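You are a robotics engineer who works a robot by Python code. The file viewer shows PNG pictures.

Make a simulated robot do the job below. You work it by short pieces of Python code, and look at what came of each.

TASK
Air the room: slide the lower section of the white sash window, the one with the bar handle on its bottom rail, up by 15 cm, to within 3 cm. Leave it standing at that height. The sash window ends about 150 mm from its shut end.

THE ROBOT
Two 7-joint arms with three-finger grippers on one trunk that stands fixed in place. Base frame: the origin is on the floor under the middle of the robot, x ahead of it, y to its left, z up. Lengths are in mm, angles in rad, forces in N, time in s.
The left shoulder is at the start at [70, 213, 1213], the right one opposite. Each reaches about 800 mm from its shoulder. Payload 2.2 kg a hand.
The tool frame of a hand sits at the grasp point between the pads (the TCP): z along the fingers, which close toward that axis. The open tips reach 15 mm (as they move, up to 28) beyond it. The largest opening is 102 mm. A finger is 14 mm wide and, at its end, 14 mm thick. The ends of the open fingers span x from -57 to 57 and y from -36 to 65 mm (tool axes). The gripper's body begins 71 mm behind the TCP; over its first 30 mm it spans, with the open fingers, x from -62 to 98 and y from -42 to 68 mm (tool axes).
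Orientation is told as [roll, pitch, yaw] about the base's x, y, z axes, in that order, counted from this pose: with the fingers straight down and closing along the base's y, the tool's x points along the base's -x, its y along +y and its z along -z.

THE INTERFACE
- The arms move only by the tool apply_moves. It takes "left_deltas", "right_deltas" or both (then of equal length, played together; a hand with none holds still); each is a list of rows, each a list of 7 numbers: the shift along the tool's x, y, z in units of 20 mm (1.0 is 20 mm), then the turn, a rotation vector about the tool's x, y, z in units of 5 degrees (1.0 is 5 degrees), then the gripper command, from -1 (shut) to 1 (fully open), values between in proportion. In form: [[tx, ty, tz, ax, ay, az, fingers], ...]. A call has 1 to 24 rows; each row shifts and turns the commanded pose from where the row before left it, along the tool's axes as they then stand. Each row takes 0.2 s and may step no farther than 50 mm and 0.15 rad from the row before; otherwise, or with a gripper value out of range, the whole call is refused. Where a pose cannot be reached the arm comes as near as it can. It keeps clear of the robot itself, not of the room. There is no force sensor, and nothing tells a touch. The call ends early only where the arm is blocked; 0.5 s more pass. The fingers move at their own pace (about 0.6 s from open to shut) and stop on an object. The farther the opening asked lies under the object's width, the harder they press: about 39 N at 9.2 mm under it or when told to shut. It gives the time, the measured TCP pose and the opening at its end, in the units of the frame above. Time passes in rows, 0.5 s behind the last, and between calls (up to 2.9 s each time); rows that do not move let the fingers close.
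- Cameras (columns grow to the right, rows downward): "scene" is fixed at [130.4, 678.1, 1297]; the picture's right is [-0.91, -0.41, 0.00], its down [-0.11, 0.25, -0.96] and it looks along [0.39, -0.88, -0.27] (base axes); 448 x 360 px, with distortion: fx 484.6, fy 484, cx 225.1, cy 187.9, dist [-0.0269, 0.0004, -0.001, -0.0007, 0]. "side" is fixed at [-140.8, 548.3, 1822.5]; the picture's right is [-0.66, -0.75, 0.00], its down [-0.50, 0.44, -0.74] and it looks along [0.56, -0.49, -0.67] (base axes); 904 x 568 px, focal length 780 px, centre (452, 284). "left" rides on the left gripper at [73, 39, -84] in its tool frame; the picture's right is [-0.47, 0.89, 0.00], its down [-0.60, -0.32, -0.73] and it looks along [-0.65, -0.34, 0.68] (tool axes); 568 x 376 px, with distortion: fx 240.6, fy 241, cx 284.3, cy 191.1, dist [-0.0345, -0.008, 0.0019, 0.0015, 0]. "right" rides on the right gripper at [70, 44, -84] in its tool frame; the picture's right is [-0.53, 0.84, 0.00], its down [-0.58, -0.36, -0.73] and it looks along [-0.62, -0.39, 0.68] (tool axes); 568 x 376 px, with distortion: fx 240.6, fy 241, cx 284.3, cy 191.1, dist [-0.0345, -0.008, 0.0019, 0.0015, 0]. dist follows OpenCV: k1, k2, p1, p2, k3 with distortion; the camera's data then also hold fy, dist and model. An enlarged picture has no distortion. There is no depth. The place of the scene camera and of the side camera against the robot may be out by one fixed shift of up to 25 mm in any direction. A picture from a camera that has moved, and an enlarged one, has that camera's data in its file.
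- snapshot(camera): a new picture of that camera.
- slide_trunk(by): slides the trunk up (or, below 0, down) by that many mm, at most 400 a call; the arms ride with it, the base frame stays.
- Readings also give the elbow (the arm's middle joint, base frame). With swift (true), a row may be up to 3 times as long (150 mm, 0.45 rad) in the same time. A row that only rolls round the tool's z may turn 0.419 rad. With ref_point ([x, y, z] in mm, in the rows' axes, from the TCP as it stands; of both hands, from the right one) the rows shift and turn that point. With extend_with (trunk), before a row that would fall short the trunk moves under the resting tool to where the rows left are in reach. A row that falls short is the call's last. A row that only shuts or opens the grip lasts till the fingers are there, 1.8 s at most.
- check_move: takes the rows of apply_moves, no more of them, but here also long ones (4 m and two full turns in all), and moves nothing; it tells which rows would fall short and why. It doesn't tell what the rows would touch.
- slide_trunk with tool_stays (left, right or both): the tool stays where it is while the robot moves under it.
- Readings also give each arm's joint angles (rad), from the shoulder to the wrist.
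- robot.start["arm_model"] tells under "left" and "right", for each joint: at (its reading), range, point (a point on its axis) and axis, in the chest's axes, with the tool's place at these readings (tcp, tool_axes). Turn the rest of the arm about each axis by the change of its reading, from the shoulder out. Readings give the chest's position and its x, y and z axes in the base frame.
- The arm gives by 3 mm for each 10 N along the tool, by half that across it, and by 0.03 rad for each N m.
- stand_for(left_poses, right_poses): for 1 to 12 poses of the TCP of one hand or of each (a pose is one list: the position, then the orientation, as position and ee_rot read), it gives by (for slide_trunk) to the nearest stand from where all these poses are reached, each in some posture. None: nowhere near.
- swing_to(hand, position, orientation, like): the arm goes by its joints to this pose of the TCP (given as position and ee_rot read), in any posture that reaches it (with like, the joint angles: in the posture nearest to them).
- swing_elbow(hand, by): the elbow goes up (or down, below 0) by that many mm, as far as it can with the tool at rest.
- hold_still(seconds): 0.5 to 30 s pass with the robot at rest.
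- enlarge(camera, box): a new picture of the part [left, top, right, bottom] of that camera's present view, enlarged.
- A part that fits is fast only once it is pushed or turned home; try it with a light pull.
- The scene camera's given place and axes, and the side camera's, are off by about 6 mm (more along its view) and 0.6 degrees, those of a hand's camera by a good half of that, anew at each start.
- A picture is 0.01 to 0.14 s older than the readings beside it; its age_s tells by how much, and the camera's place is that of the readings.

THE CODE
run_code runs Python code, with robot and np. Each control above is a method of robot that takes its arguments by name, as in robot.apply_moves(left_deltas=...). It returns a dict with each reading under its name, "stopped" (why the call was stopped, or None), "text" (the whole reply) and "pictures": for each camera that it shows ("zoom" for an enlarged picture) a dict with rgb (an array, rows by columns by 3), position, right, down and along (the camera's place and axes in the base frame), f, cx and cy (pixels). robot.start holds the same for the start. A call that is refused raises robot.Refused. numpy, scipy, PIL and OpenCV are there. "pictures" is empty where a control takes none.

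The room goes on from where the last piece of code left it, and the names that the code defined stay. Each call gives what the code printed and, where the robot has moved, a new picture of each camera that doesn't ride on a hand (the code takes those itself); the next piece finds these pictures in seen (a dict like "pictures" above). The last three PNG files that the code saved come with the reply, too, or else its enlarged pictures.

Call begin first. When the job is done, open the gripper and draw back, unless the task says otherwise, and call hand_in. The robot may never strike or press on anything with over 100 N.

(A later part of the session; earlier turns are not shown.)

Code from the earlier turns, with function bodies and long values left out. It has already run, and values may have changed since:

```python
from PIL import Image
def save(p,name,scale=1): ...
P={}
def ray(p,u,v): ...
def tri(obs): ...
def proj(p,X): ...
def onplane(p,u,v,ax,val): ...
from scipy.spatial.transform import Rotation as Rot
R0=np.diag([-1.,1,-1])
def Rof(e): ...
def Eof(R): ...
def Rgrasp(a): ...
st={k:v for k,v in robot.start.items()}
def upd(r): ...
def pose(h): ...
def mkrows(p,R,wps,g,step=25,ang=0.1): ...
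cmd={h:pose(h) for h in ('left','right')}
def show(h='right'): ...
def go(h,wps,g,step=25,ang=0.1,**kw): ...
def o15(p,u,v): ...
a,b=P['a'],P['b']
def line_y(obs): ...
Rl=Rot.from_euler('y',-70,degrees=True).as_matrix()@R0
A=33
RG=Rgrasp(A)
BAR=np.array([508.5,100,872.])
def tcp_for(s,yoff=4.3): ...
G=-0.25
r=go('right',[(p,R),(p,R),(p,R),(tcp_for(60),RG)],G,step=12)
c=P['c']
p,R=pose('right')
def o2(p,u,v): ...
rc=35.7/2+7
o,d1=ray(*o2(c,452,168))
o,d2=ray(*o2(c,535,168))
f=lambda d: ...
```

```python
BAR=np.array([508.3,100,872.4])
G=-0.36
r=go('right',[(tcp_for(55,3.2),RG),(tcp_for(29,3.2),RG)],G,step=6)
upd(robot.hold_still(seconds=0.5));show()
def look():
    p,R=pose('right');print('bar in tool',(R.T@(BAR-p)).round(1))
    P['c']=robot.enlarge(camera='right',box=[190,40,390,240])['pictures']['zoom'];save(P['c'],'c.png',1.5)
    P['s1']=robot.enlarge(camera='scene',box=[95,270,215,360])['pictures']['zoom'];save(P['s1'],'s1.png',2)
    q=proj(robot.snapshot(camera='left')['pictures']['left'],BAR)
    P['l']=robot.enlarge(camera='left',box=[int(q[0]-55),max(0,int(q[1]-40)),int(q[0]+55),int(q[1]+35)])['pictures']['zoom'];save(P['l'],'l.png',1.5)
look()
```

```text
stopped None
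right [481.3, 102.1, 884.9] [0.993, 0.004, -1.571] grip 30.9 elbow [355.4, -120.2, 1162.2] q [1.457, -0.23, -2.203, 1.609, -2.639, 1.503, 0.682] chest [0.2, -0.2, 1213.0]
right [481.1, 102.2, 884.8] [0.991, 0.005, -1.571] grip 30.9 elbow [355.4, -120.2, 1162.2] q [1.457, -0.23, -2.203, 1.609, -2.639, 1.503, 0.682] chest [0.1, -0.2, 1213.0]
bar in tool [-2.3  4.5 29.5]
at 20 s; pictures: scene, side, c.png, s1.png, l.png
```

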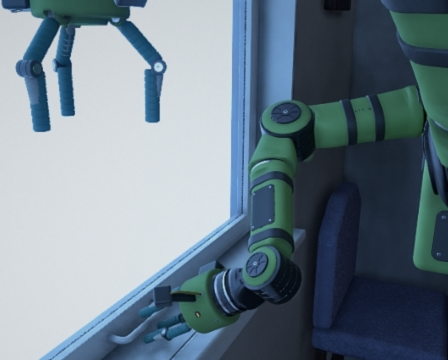

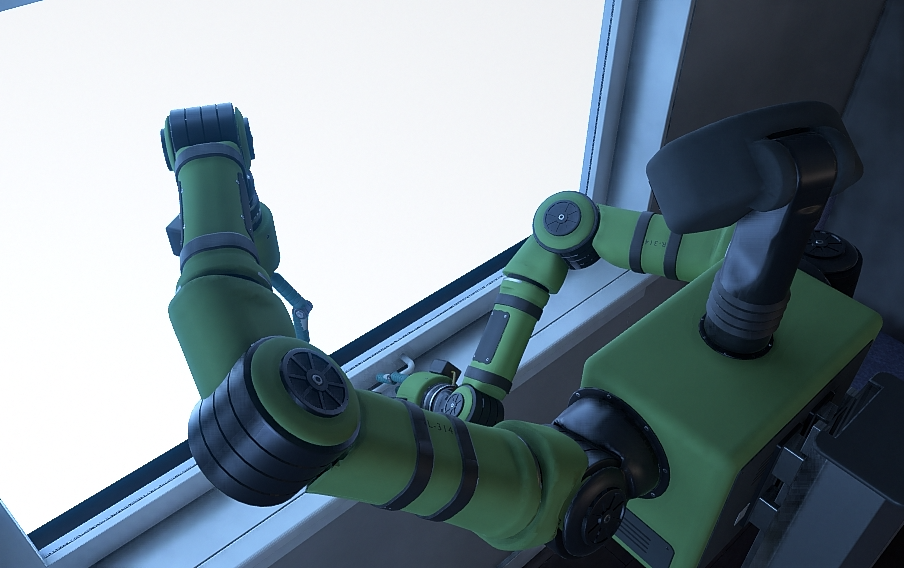

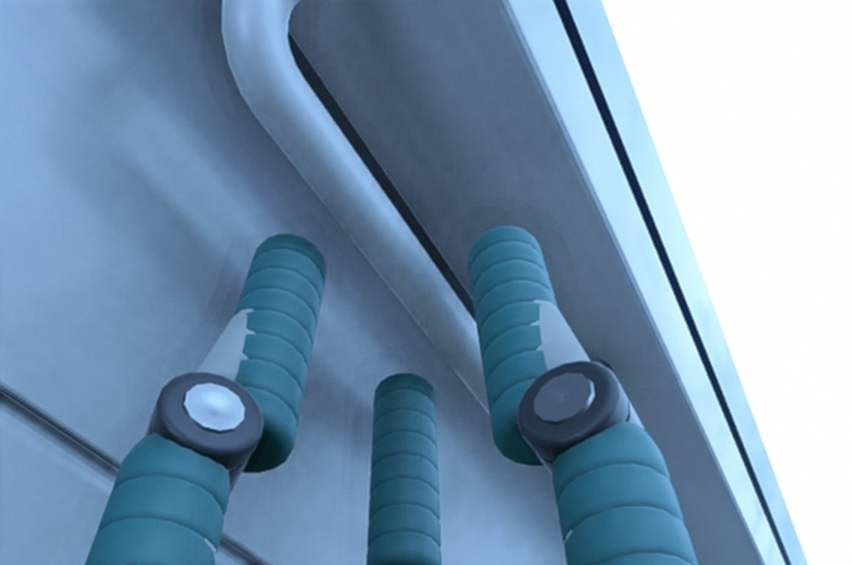

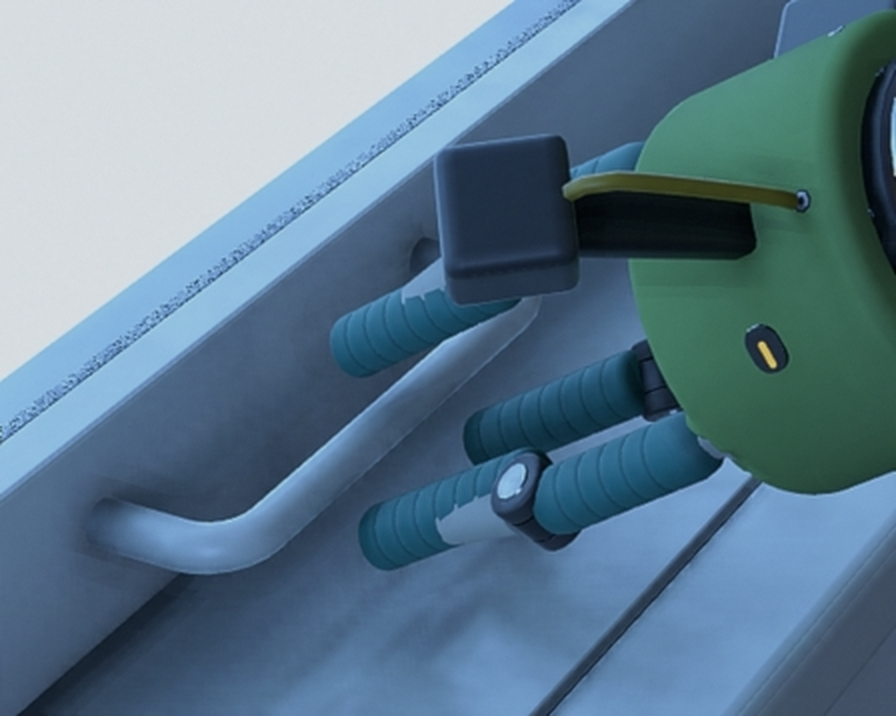

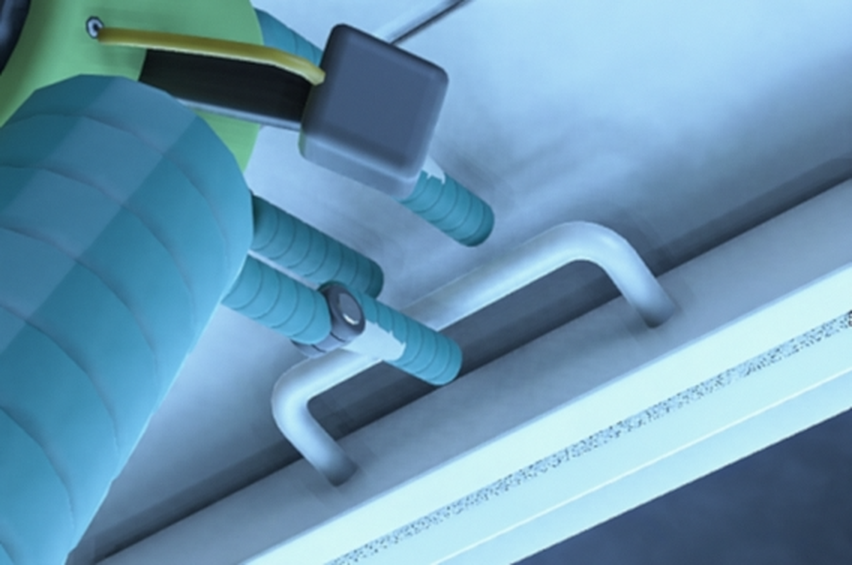

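```python
r=go('right',[(tcp_for(15,1.8),RG)],G,step=4)
upd(robot.hold_still(seconds=0.5));show();look()
```

```text
stopped None
right [494.1, 100.9, 878.7] [0.991, 0.005, -1.573] grip 30.9 elbow [355.3, -122.5, 1162.8] q [1.443, -0.227, -2.215, 1.557, -2.648, 1.457, 0.668] chest [0.2, -0.2, 1213.0]
right [494.0, 101.2, 878.7] [0.991, 0.005, -1.571] grip 30.9 elbow [355.3, -122.5, 1162.8] q [1.443, -0.227, -2.215, 1.557, -2.649, 1.457, 0.667] chest [0.1, -0.2, 1213.0]
bar in tool [-1.2  2.6 15.4]
at 22 s; pictures: scene, side, c.png, s1.png, l.png
```

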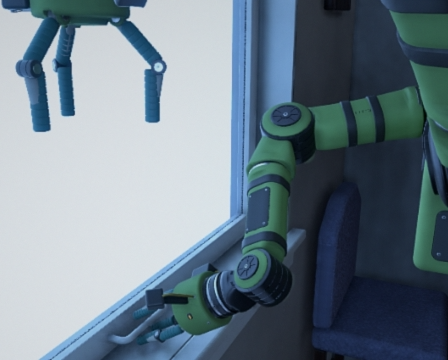

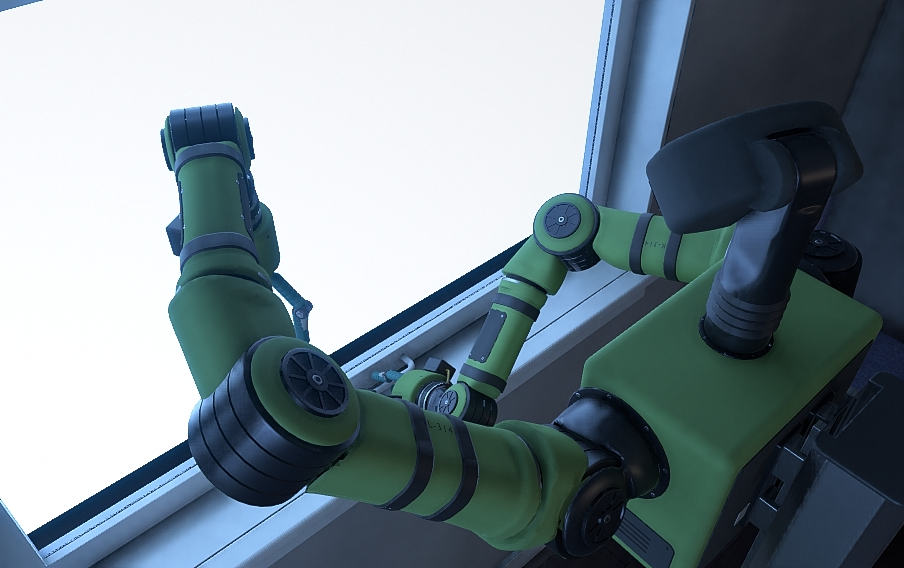

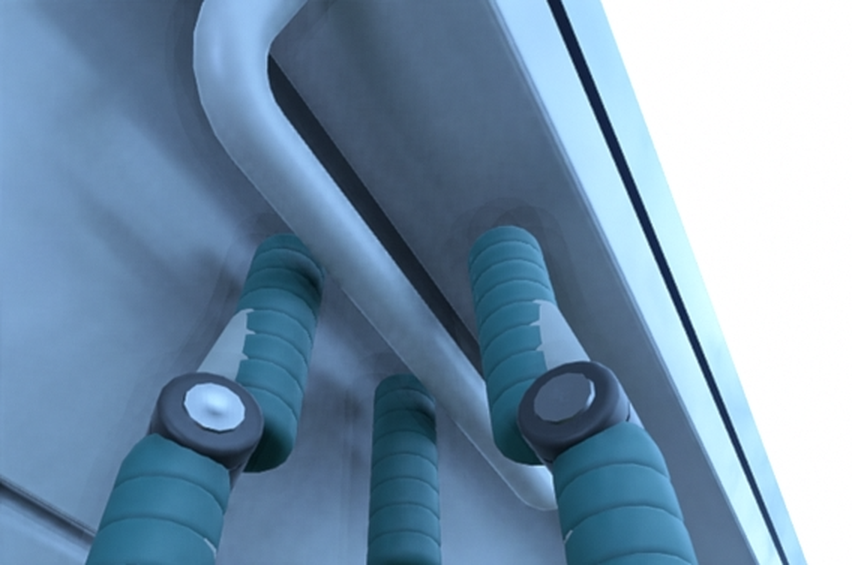

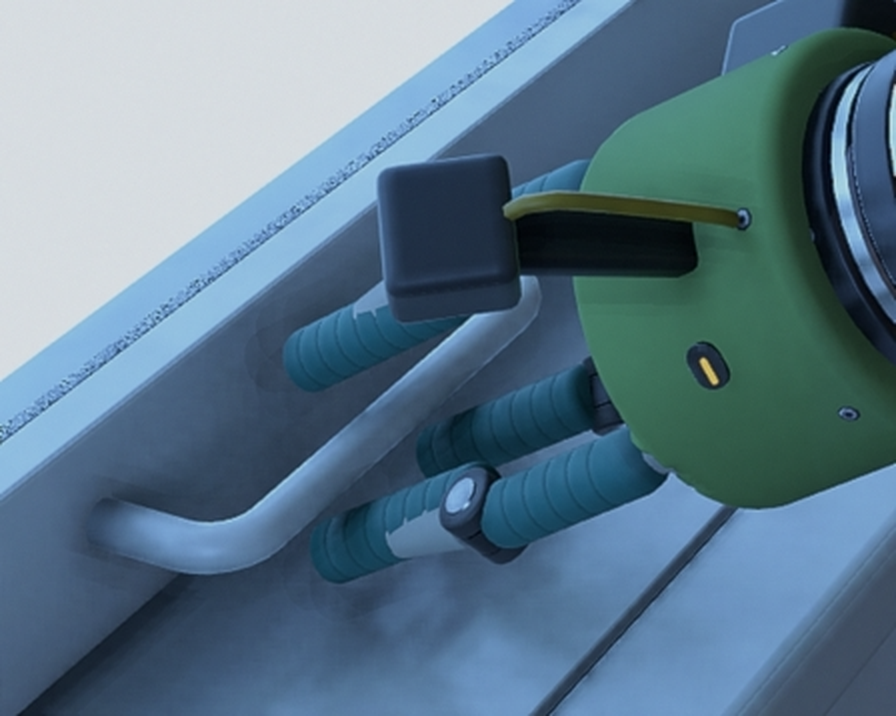

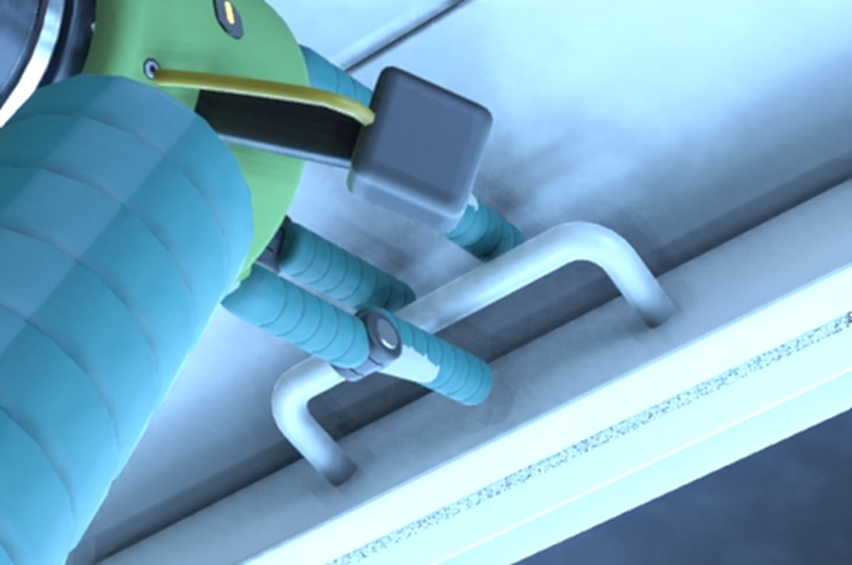

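```python
p,R=pose('right');c=P['c']
print('bar',line_y([o15(a,331,206),o15(a,520,460),o15(b,329,250),o15(b,470,441),(P['z3'],200,187),(P['z3'],300,134),o15(c,313,212),o15(c,440,368)]))
print('proj bar',[(proj(c,BAR+[0,dy,0])*1.5).round() for dy in (25,0,-20)])
P['ref_scene']=robot.enlarge(camera='scene',box=[0,0,448,360])['pictures']['zoom']
P['ref_left']=robot.snapshot(camera='left')['pictures']['left']
q=cmd['right'][0]+np.array([3.0,0,-1.2])
r=go('right',[(q,RG)],G,step=2)
r=upd(robot.apply_moves(right_deltas=[[0,0,0,0,0,0,-1]]));show()
upd(robot.hold_still(seconds=0.5));show();look()
```

```text
bar (array([509. , 870.8]), array([ 1.2,  0.4, -0.4, -0.9, -0. ,  0. , -0.2, -0.1]))
proj bar [array([349., 252.]), array([427., 348.]), array([476., 410.])]
stopped None
right [498.2, 101.8, 876.6] [0.991, 0.005, -1.571] grip 30.9 elbow [354.7, -125.3, 1159.2] q [1.442, -0.227, -2.217, 1.545, -2.651, 1.445, 0.663] chest [0.1, -0.2, 1213.0]
right [496.7, 101.9, 877.8] [0.994, 0.0, -1.568] grip 14.4 elbow [354.7, -125.3, 1159.2] q [1.443, -0.227, -2.218, 1.545, -2.651, 1.445, 0.66] chest [0.0, -0.2, 1213.0]
right [496.8, 101.9, 877.9] [0.994, 0.0, -1.568] grip 14.4 elbow [354.7, -125.3, 1159.2] q [1.443, -0.227, -2.218, 1.545, -2.651, 1.445, 0.66] chest [0.0, -0.2, 1213.0]
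bar in tool [-1.9  1.7 12.6]
at 24 s; pictures: scene, side, c.png, s1.png, l.png
```

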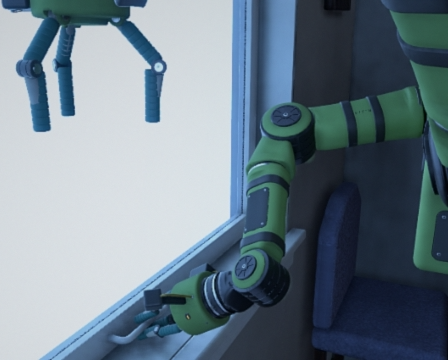

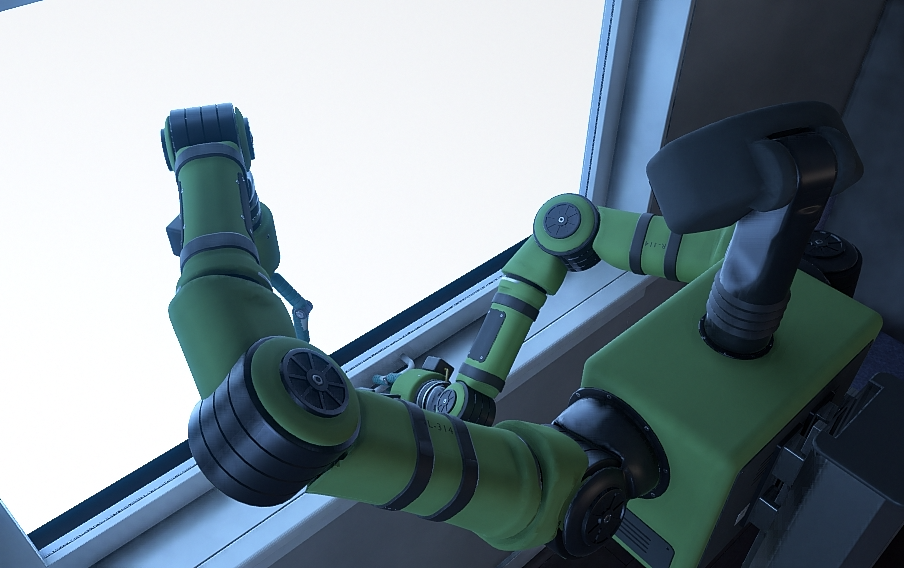

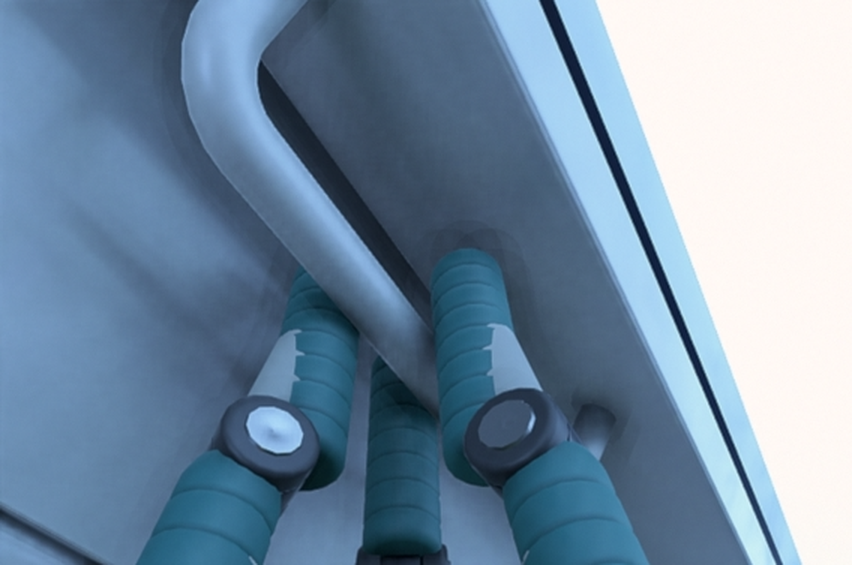

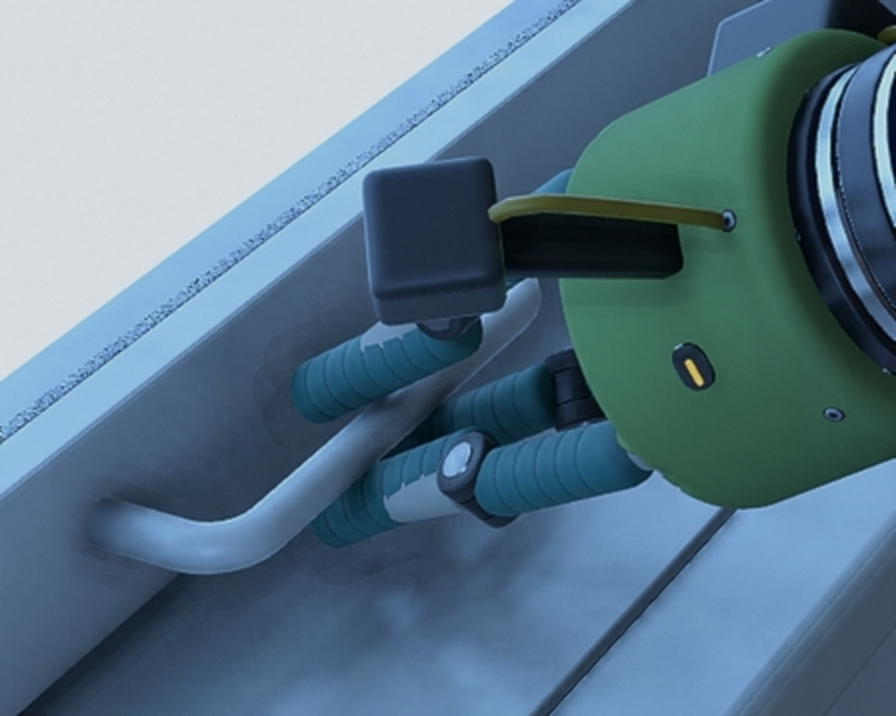

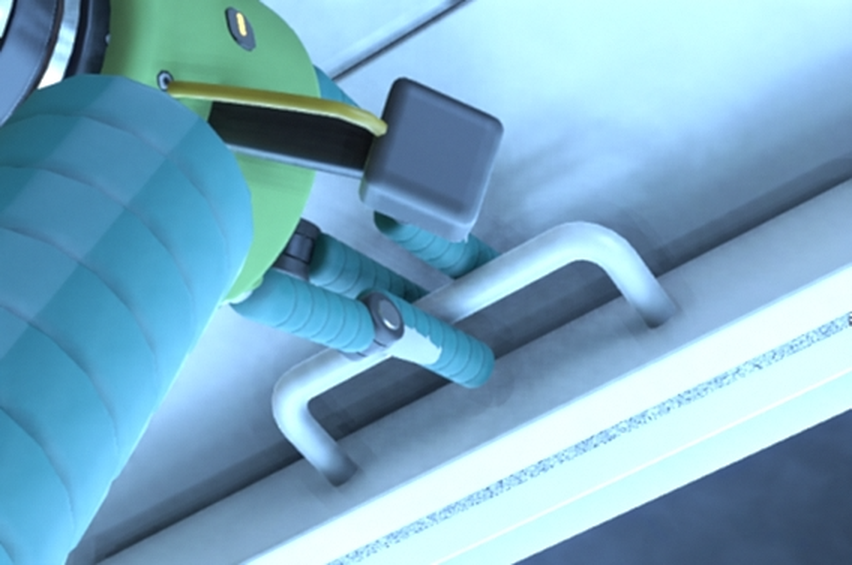

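```python
Z0=st['right_position'][2];C0=cmd['right'][0].copy();print(C0)
r=go('right',[(C0+[0,0,8],RG)],-1,step=2)
upd(robot.hold_still(seconds=0.5));show();print('rise',st['right_position'][2]-Z0);look()
```

```text
[497.73959122 100.         877.8599785 ]
stopped None
right [496.8, 101.9, 878.2] [0.98, -0.001, -1.567] grip 14.4 elbow [353.6, -124.5, 1161.5] q [1.45, -0.22, -2.211, 1.56, -2.641, 1.445, 0.656] chest [3.0, 0.1, 1213.0]
right [497.0, 101.0, 880.0] [0.98, -0.001, -1.567] grip 14.4 elbow [353.6, -124.5, 1161.5] q [1.452, -0.22, -2.21, 1.56, -2.639, 1.445, 0.654] chest [2.7, -0.0, 1213.2]
rise 2.1000000000000227
bar in tool [-1.  -0.  13.6]
at 26 s; pictures: scene, side, c.png, s1.png, l.png
```

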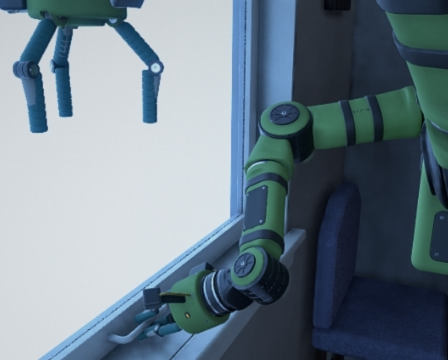

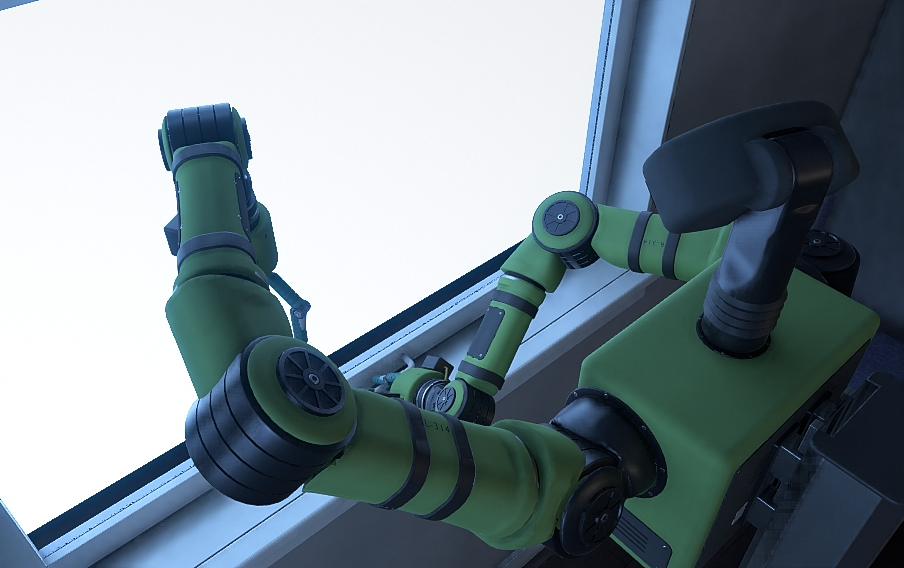

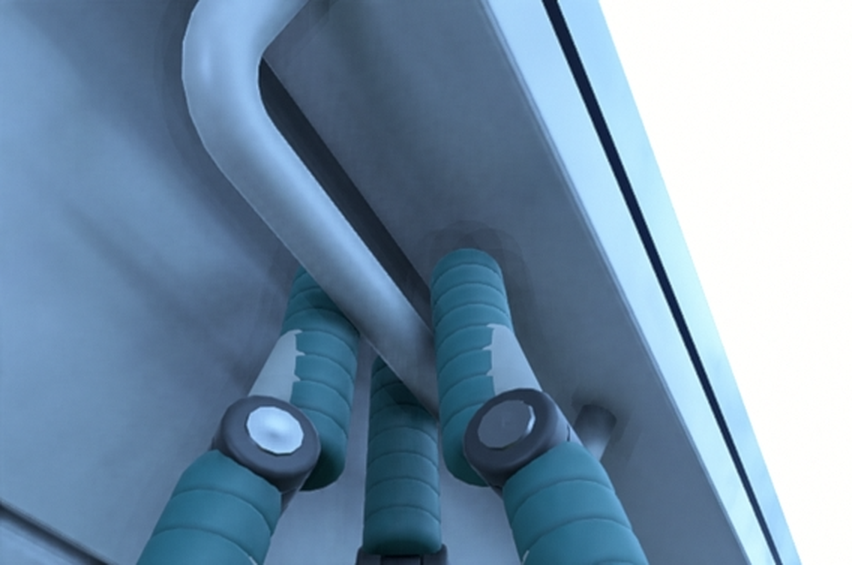

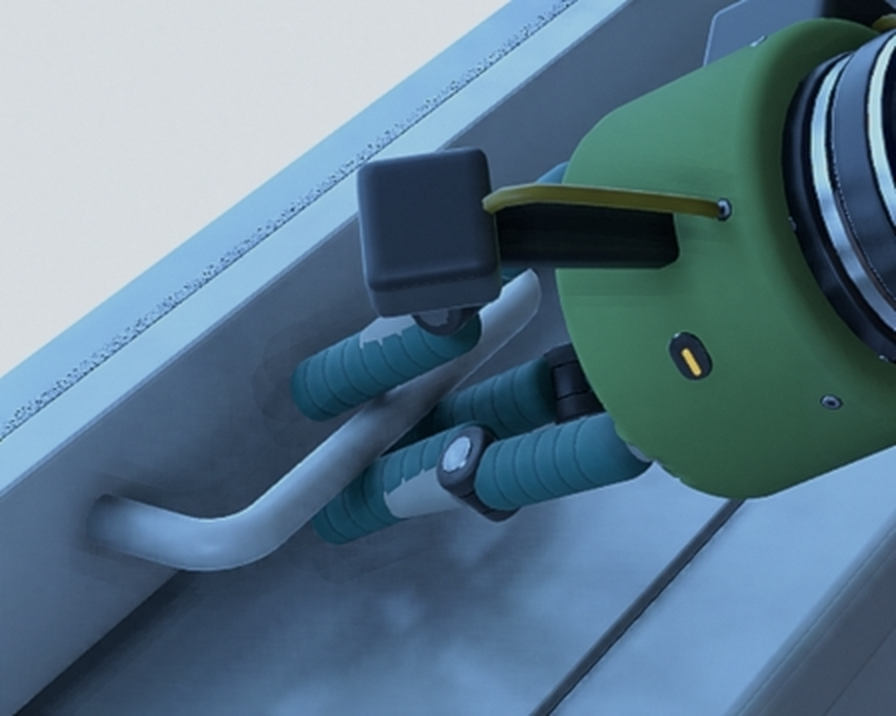

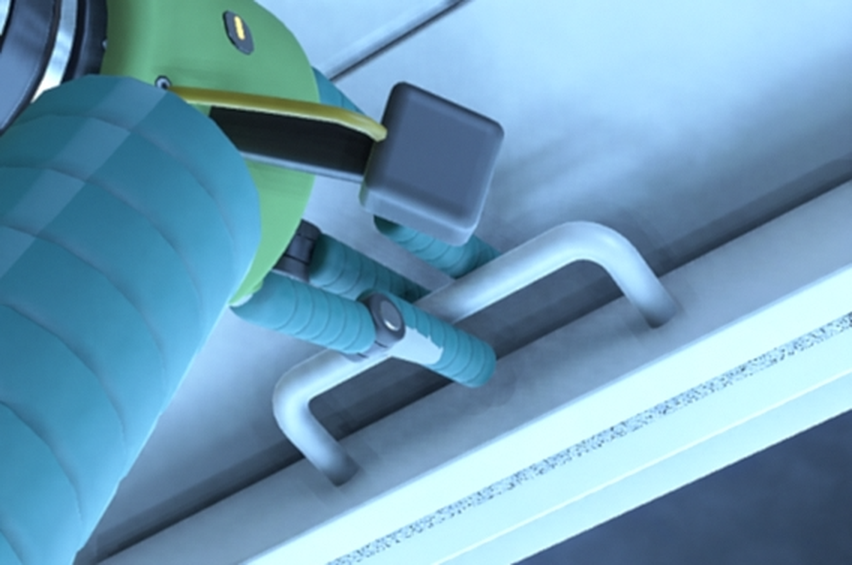

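```python
r=go('right',[(C0+[0,0,14],RG)],-1,step=1.5)
print(r['text'])
upd(robot.hold_still(seconds=0.5));show();print('rise',st['right_position'][2]-Z0);look()
```

```text
stopped None
right [498.4, 100.5, 886.2] [0.98, -0.001, -1.567] grip 14.4 elbow [358.4, -128.9, 1164.7] q [1.468, -0.215, -2.196, 1.574, -2.628, 1.45, 0.646] chest [1.8, 0.4, 1213.3]
time_s: 26.9
left_position: [413.3, 323.1, 1244.8]
left_ee_rot: [0.003, 0.003, -0.001]
left_grip_width: 99.9
left_joint angles: [-0.29, 2.314, 0.588, 1.655, 2.295, -1.672, 0.452]
left_elbow: [152.5, 424.8, 1412.6]
right_position: [498.4, 100.5, 886.2]
right_ee_rot: [0.98, -0.001, -1.567]
right_grip_width: 14.4
right_joint angles: [1.468, -0.215, -2.196, 1.574, -2.628, 1.45, 0.646]
right_elbow: [358.4, -128.9, 1164.7]
right joints allow a turn about the tool's z of: [2.618, -3.84]
trunk travel left (down, up): [-750.0, 190.0]
chest position: [1.8, 0.4, 1213.3]
chest axes: [[1.0, 0.0, -0.0013], [0.0, 1.0, -0.0004], [0.0013, 0.0004, 1.0]]
right [498.4, 100.5, 886.4] [0.98, -0.001, -1.567] grip 14.4 elbow [358.4, -128.9, 1164.7] q [1.468, -0.215, -2.196, 1.576, -2.628, 1.452, 0.646] chest [1.7, 0.4, 1213.3]
rise 8.5
bar in tool [-0.5 -6.1 16. ]
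at 27 s; pictures: scene, side, c.png, s1.png, l.png
```

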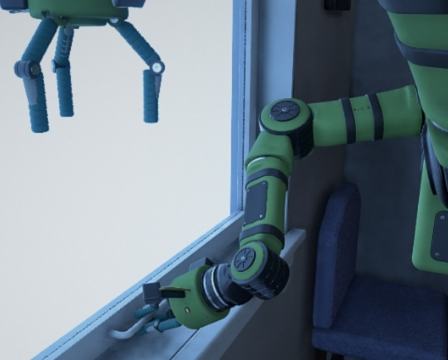

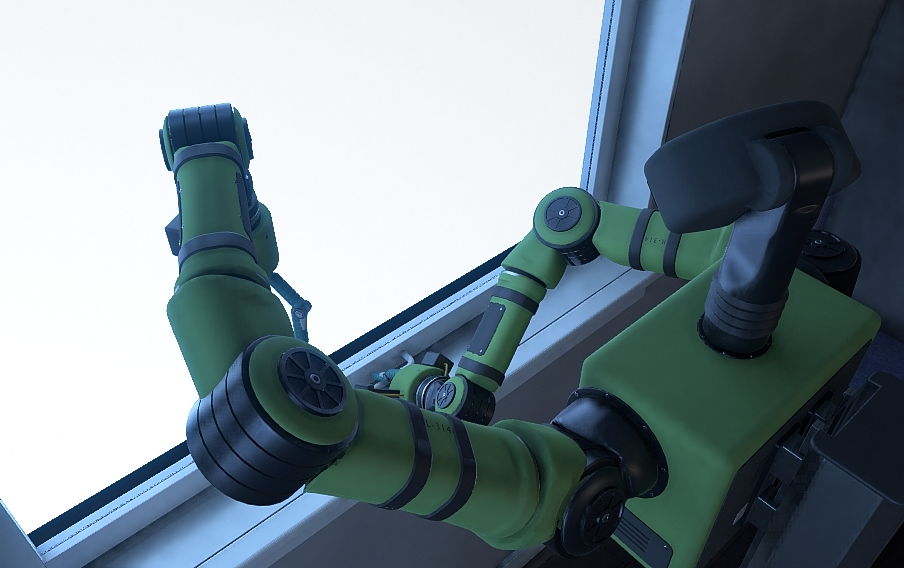

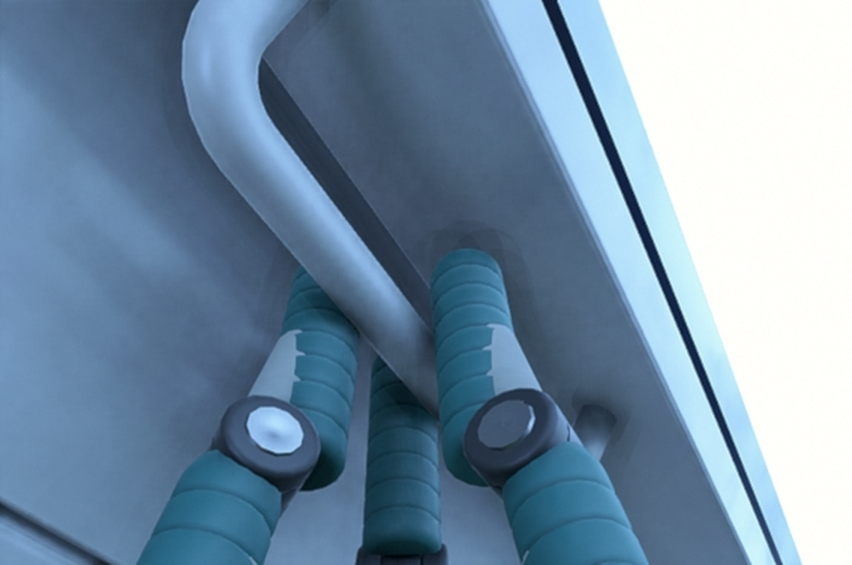

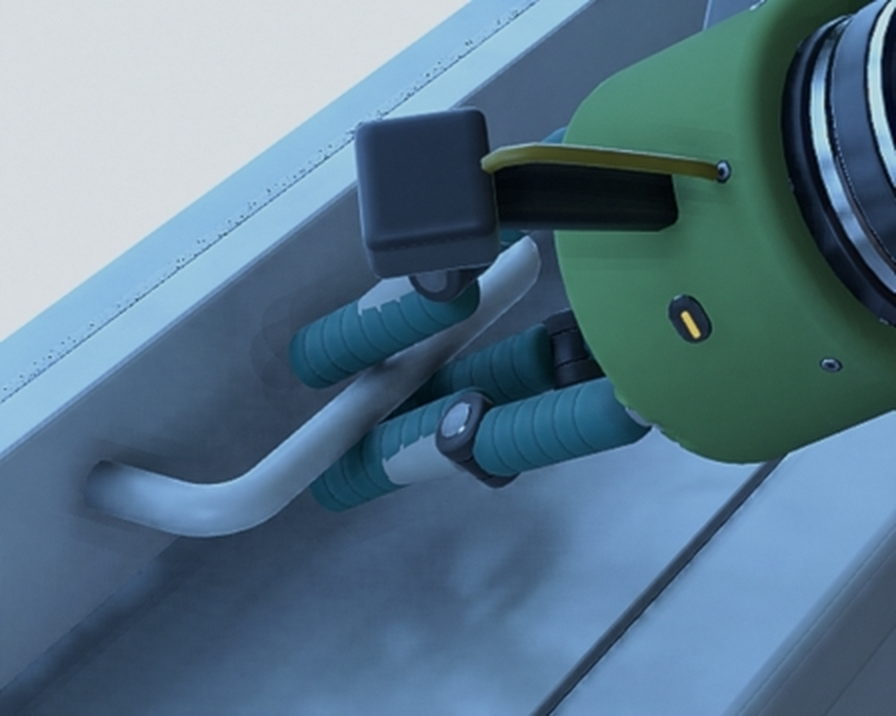

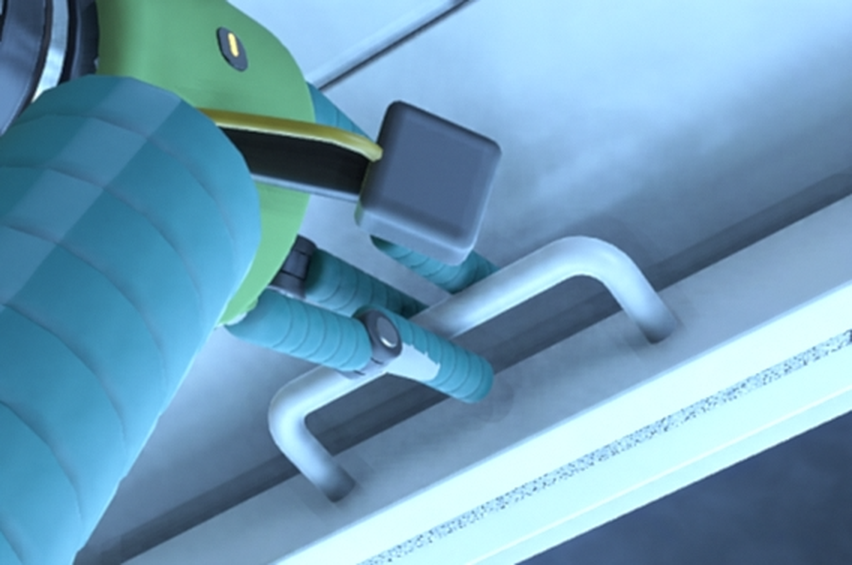

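```python
def lift(to):
    r=go('right',[(C0+[0,0,to],RG)],-1,step=4)
    rise=st['right_position'][2]-Z0;print('  asked',to,'rise',round(rise,1))
    return r is not None and r['stopped'] is None and to-rise<10 and st['right_grip_width']>12
for to in (30,50,70,90):
    if not lift(to): print('halt');break
def look2():
    P['c']=robot.snapshot(camera='right')['pictures']['right'];save(P['c'],'c.png',1.5)
    P['s1']=robot.enlarge(camera='scene',box=[70,170,310,360])['pictures']['zoom'];save(P['s1'],'s1.png',2)
look2()
```

```text
stopped None
right [496.2, 101.0, 906.0] [0.98, -0.001, -1.567] grip 14.4 elbow [357.8, -131.9, 1179.8] q [1.511, -0.199, -2.161, 1.621, -2.599, 1.473, 0.63] chest [1.5, 0.5, 1213.4]
  asked 30 rise 28.1
stopped None
right [496.9, 101.0, 927.5] [0.98, -0.001, -1.567] grip 14.4 elbow [365.2, -131.9, 1191.4] q [1.557, -0.183, -2.124, 1.665, -2.567, 1.492, 0.609] chest [1.4, 0.3, 1213.3]
  asked 50 rise 49.6
stopped None
right [496.4, 101.4, 945.3] [0.98, -0.001, -1.567] grip 14.4 elbow [362.5, -139.6, 1205.6] q [1.593, -0.169, -2.089, 1.698, -2.539, 1.508, 0.59] chest [1.3, 0.2, 1213.4]
  asked 70 rise 67.4
stopped None
right [498.5, 102.1, 968.4] [0.982, -0.001, -1.567] grip 14.4 elbow [366.1, -144.8, 1220.8] q [1.637, -0.152, -2.049, 1.737, -2.505, 1.525, 0.569] chest [1.5, 0.8, 1213.4]
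  asked 90 rise 90.5
at 33 s; pictures: scene, side, c.png, s1.png
```

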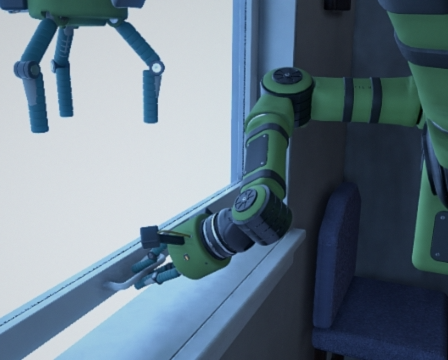

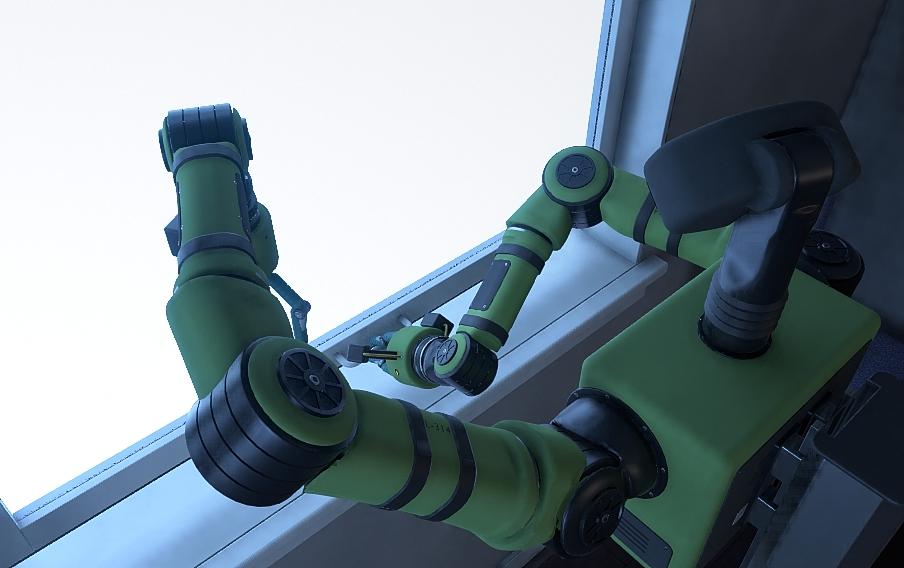

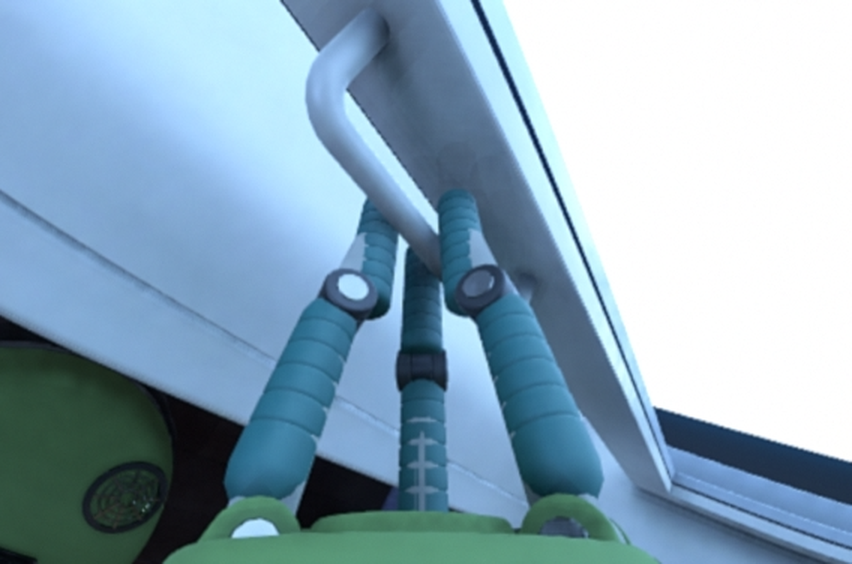

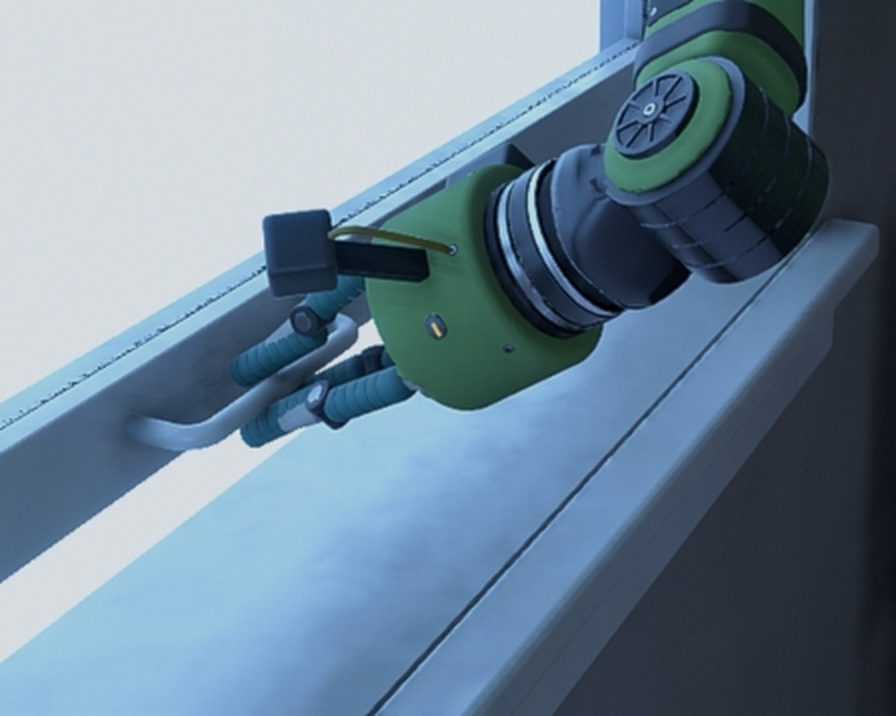

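```python
for to in (110,130,144):
    if not lift(to): print('halt');break
upd(robot.hold_still(seconds=0.5));show();print('rise',st['right_position'][2]-Z0)
look2()
```

```text
stopped None
right [497.9, 100.6, 987.6] [0.982, -0.001, -1.567] grip 14.4 elbow [365.3, -143.0, 1228.5] q [1.676, -0.138, -2.012, 1.763, -2.471, 1.539, 0.546] chest [1.6, 0.4, 1213.4]
  asked 110 rise 109.7
stopped None
right [496.2, 100.8, 1006.8] [0.982, -0.001, -1.567] grip 14.4 elbow [365.1, -152.1, 1242.5] q [1.71, -0.124, -1.976, 1.784, -2.438, 1.552, 0.522] chest [1.3, 0.4, 1213.3]
  asked 130 rise 128.9
stopped None
right [497.3, 100.7, 1021.6] [0.982, -0.001, -1.567] grip 14.4 elbow [367.3, -152.8, 1252.1] q [1.737, -0.113, -1.948, 1.798, -2.412, 1.562, 0.503] chest [1.6, 0.5, 1213.3]
  asked 144 rise 143.7
right [497.3, 100.7, 1021.7] [0.982, -0.001, -1.567] grip 14.4 elbow [365.6, -153.5, 1251.3] q [1.738, -0.113, -1.948, 1.798, -2.412, 1.562, 0.504] chest [1.6, 0.5, 1213.3]
rise 143.80000000000007
at 38 s; pictures: scene, side, c.png, s1.png
```

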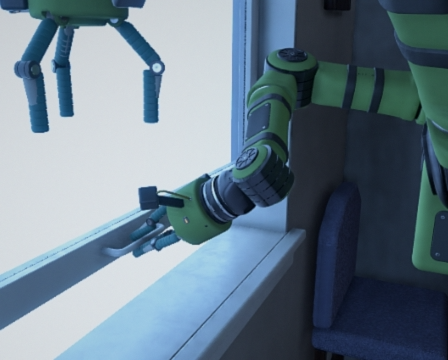

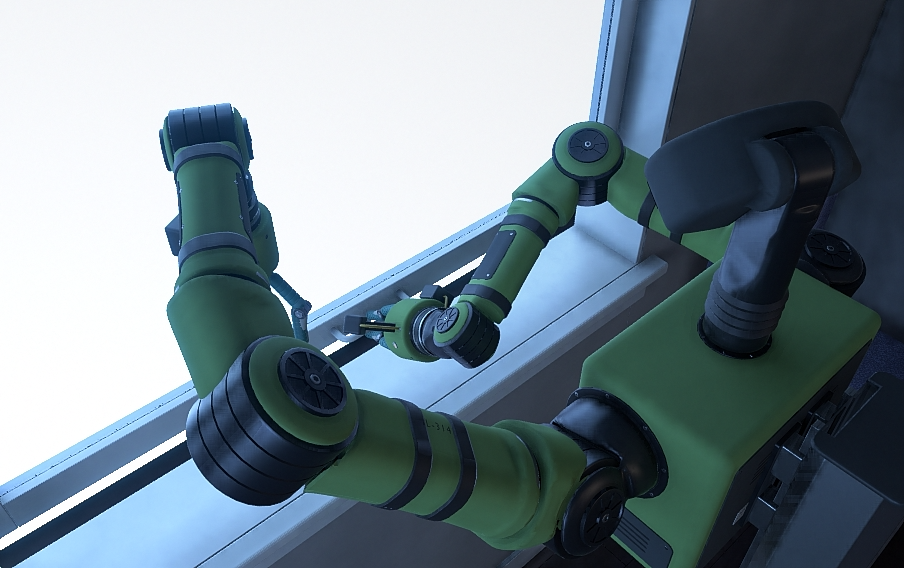

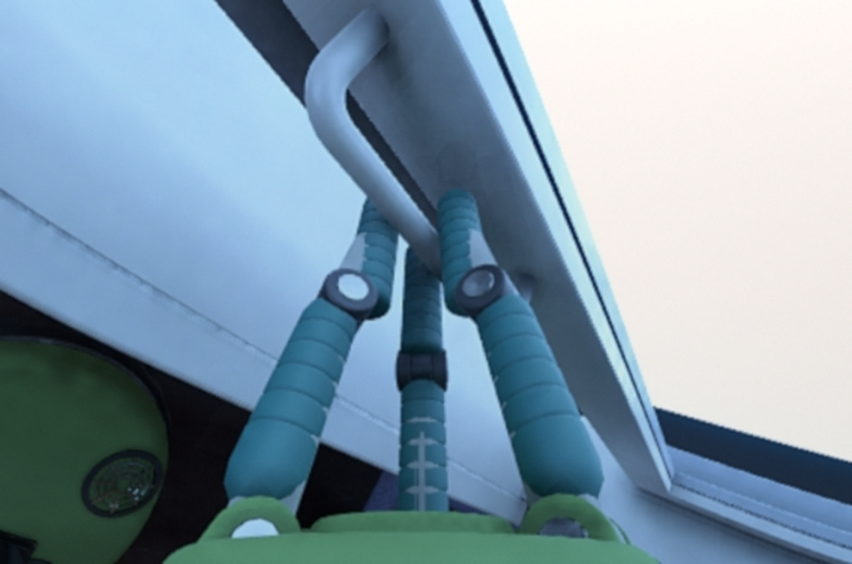

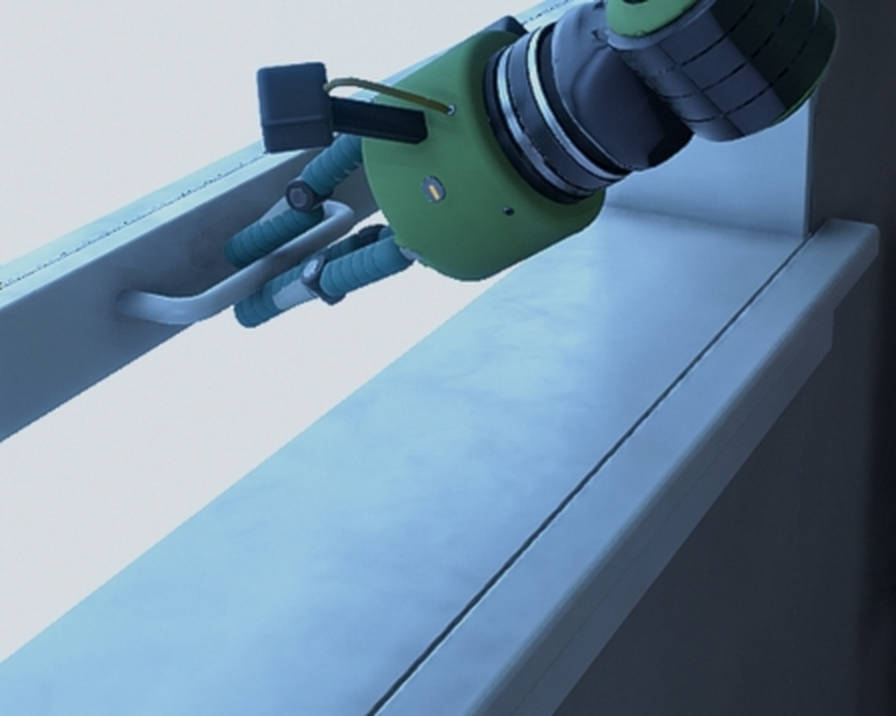

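```python
r=go('right',[(C0+[0,0,150.5],RG)],-1,step=2)
upd(robot.hold_still(seconds=0.5));print('rise',st['right_position'][2]-Z0)
box=[70,200,230,320]
P['h0']=robot.enlarge(camera='scene',box=box)['pictures']['zoom'];save(P['h0'],'h0.png',1.5)
r=go('right',[(C0+[0,0,146.5],RG)],-1,step=2);print('rise',st['right_position'][2]-Z0)
r=upd(robot.apply_moves(right_deltas=[[0,0,0,0,0,0,-0.33]]));show()
upd(robot.hold_still(seconds=2));show()
P['h1']=robot.enlarge(camera='scene',box=box)['pictures']['zoom'];save(P['h1'],'h1.png',1.5)
P['c']=robot.enlarge(camera='right',box=[190,40,390,240])['pictures']['zoom'];save(P['c'],'c.png',1.5)
```

```text
stopped None
right [497.3, 101.0, 1027.1] [0.982, -0.001, -1.567] grip 14.4 elbow [364.6, -153.0, 1254.9] q [1.751, -0.108, -1.934, 1.805, -2.402, 1.566, 0.494] chest [1.6, 0.8, 1213.3]
rise 149.30000000000007
stopped None
right [497.2, 101.0, 1027.2] [0.985, -0.002, -1.567] grip 14.4 elbow [364.6, -153.0, 1254.9] q [1.749, -0.108, -1.936, 1.803, -2.403, 1.566, 0.494] chest [0.4, 0.4, 1212.0]
rise 149.30000000000007
right [498.8, 100.8, 1025.9] [0.996, 0.003, -1.577] grip 32.4 elbow [364.4, -151.7, 1253.2] q [1.742, -0.115, -1.943, 1.796, -2.414, 1.571, 0.508] chest [-0.0, 0.8, 1212.9]
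right [498.6, 100.9, 1025.6] [0.992, 0.004, -1.576] grip 32.4 elbow [364.4, -151.7, 1253.2] q [1.742, -0.115, -1.943, 1.796, -2.414, 1.571, 0.508] chest [0.1, 0.9, 1212.9]
at 43 s; pictures: scene, side, h0.png, h1.png, c.png
```

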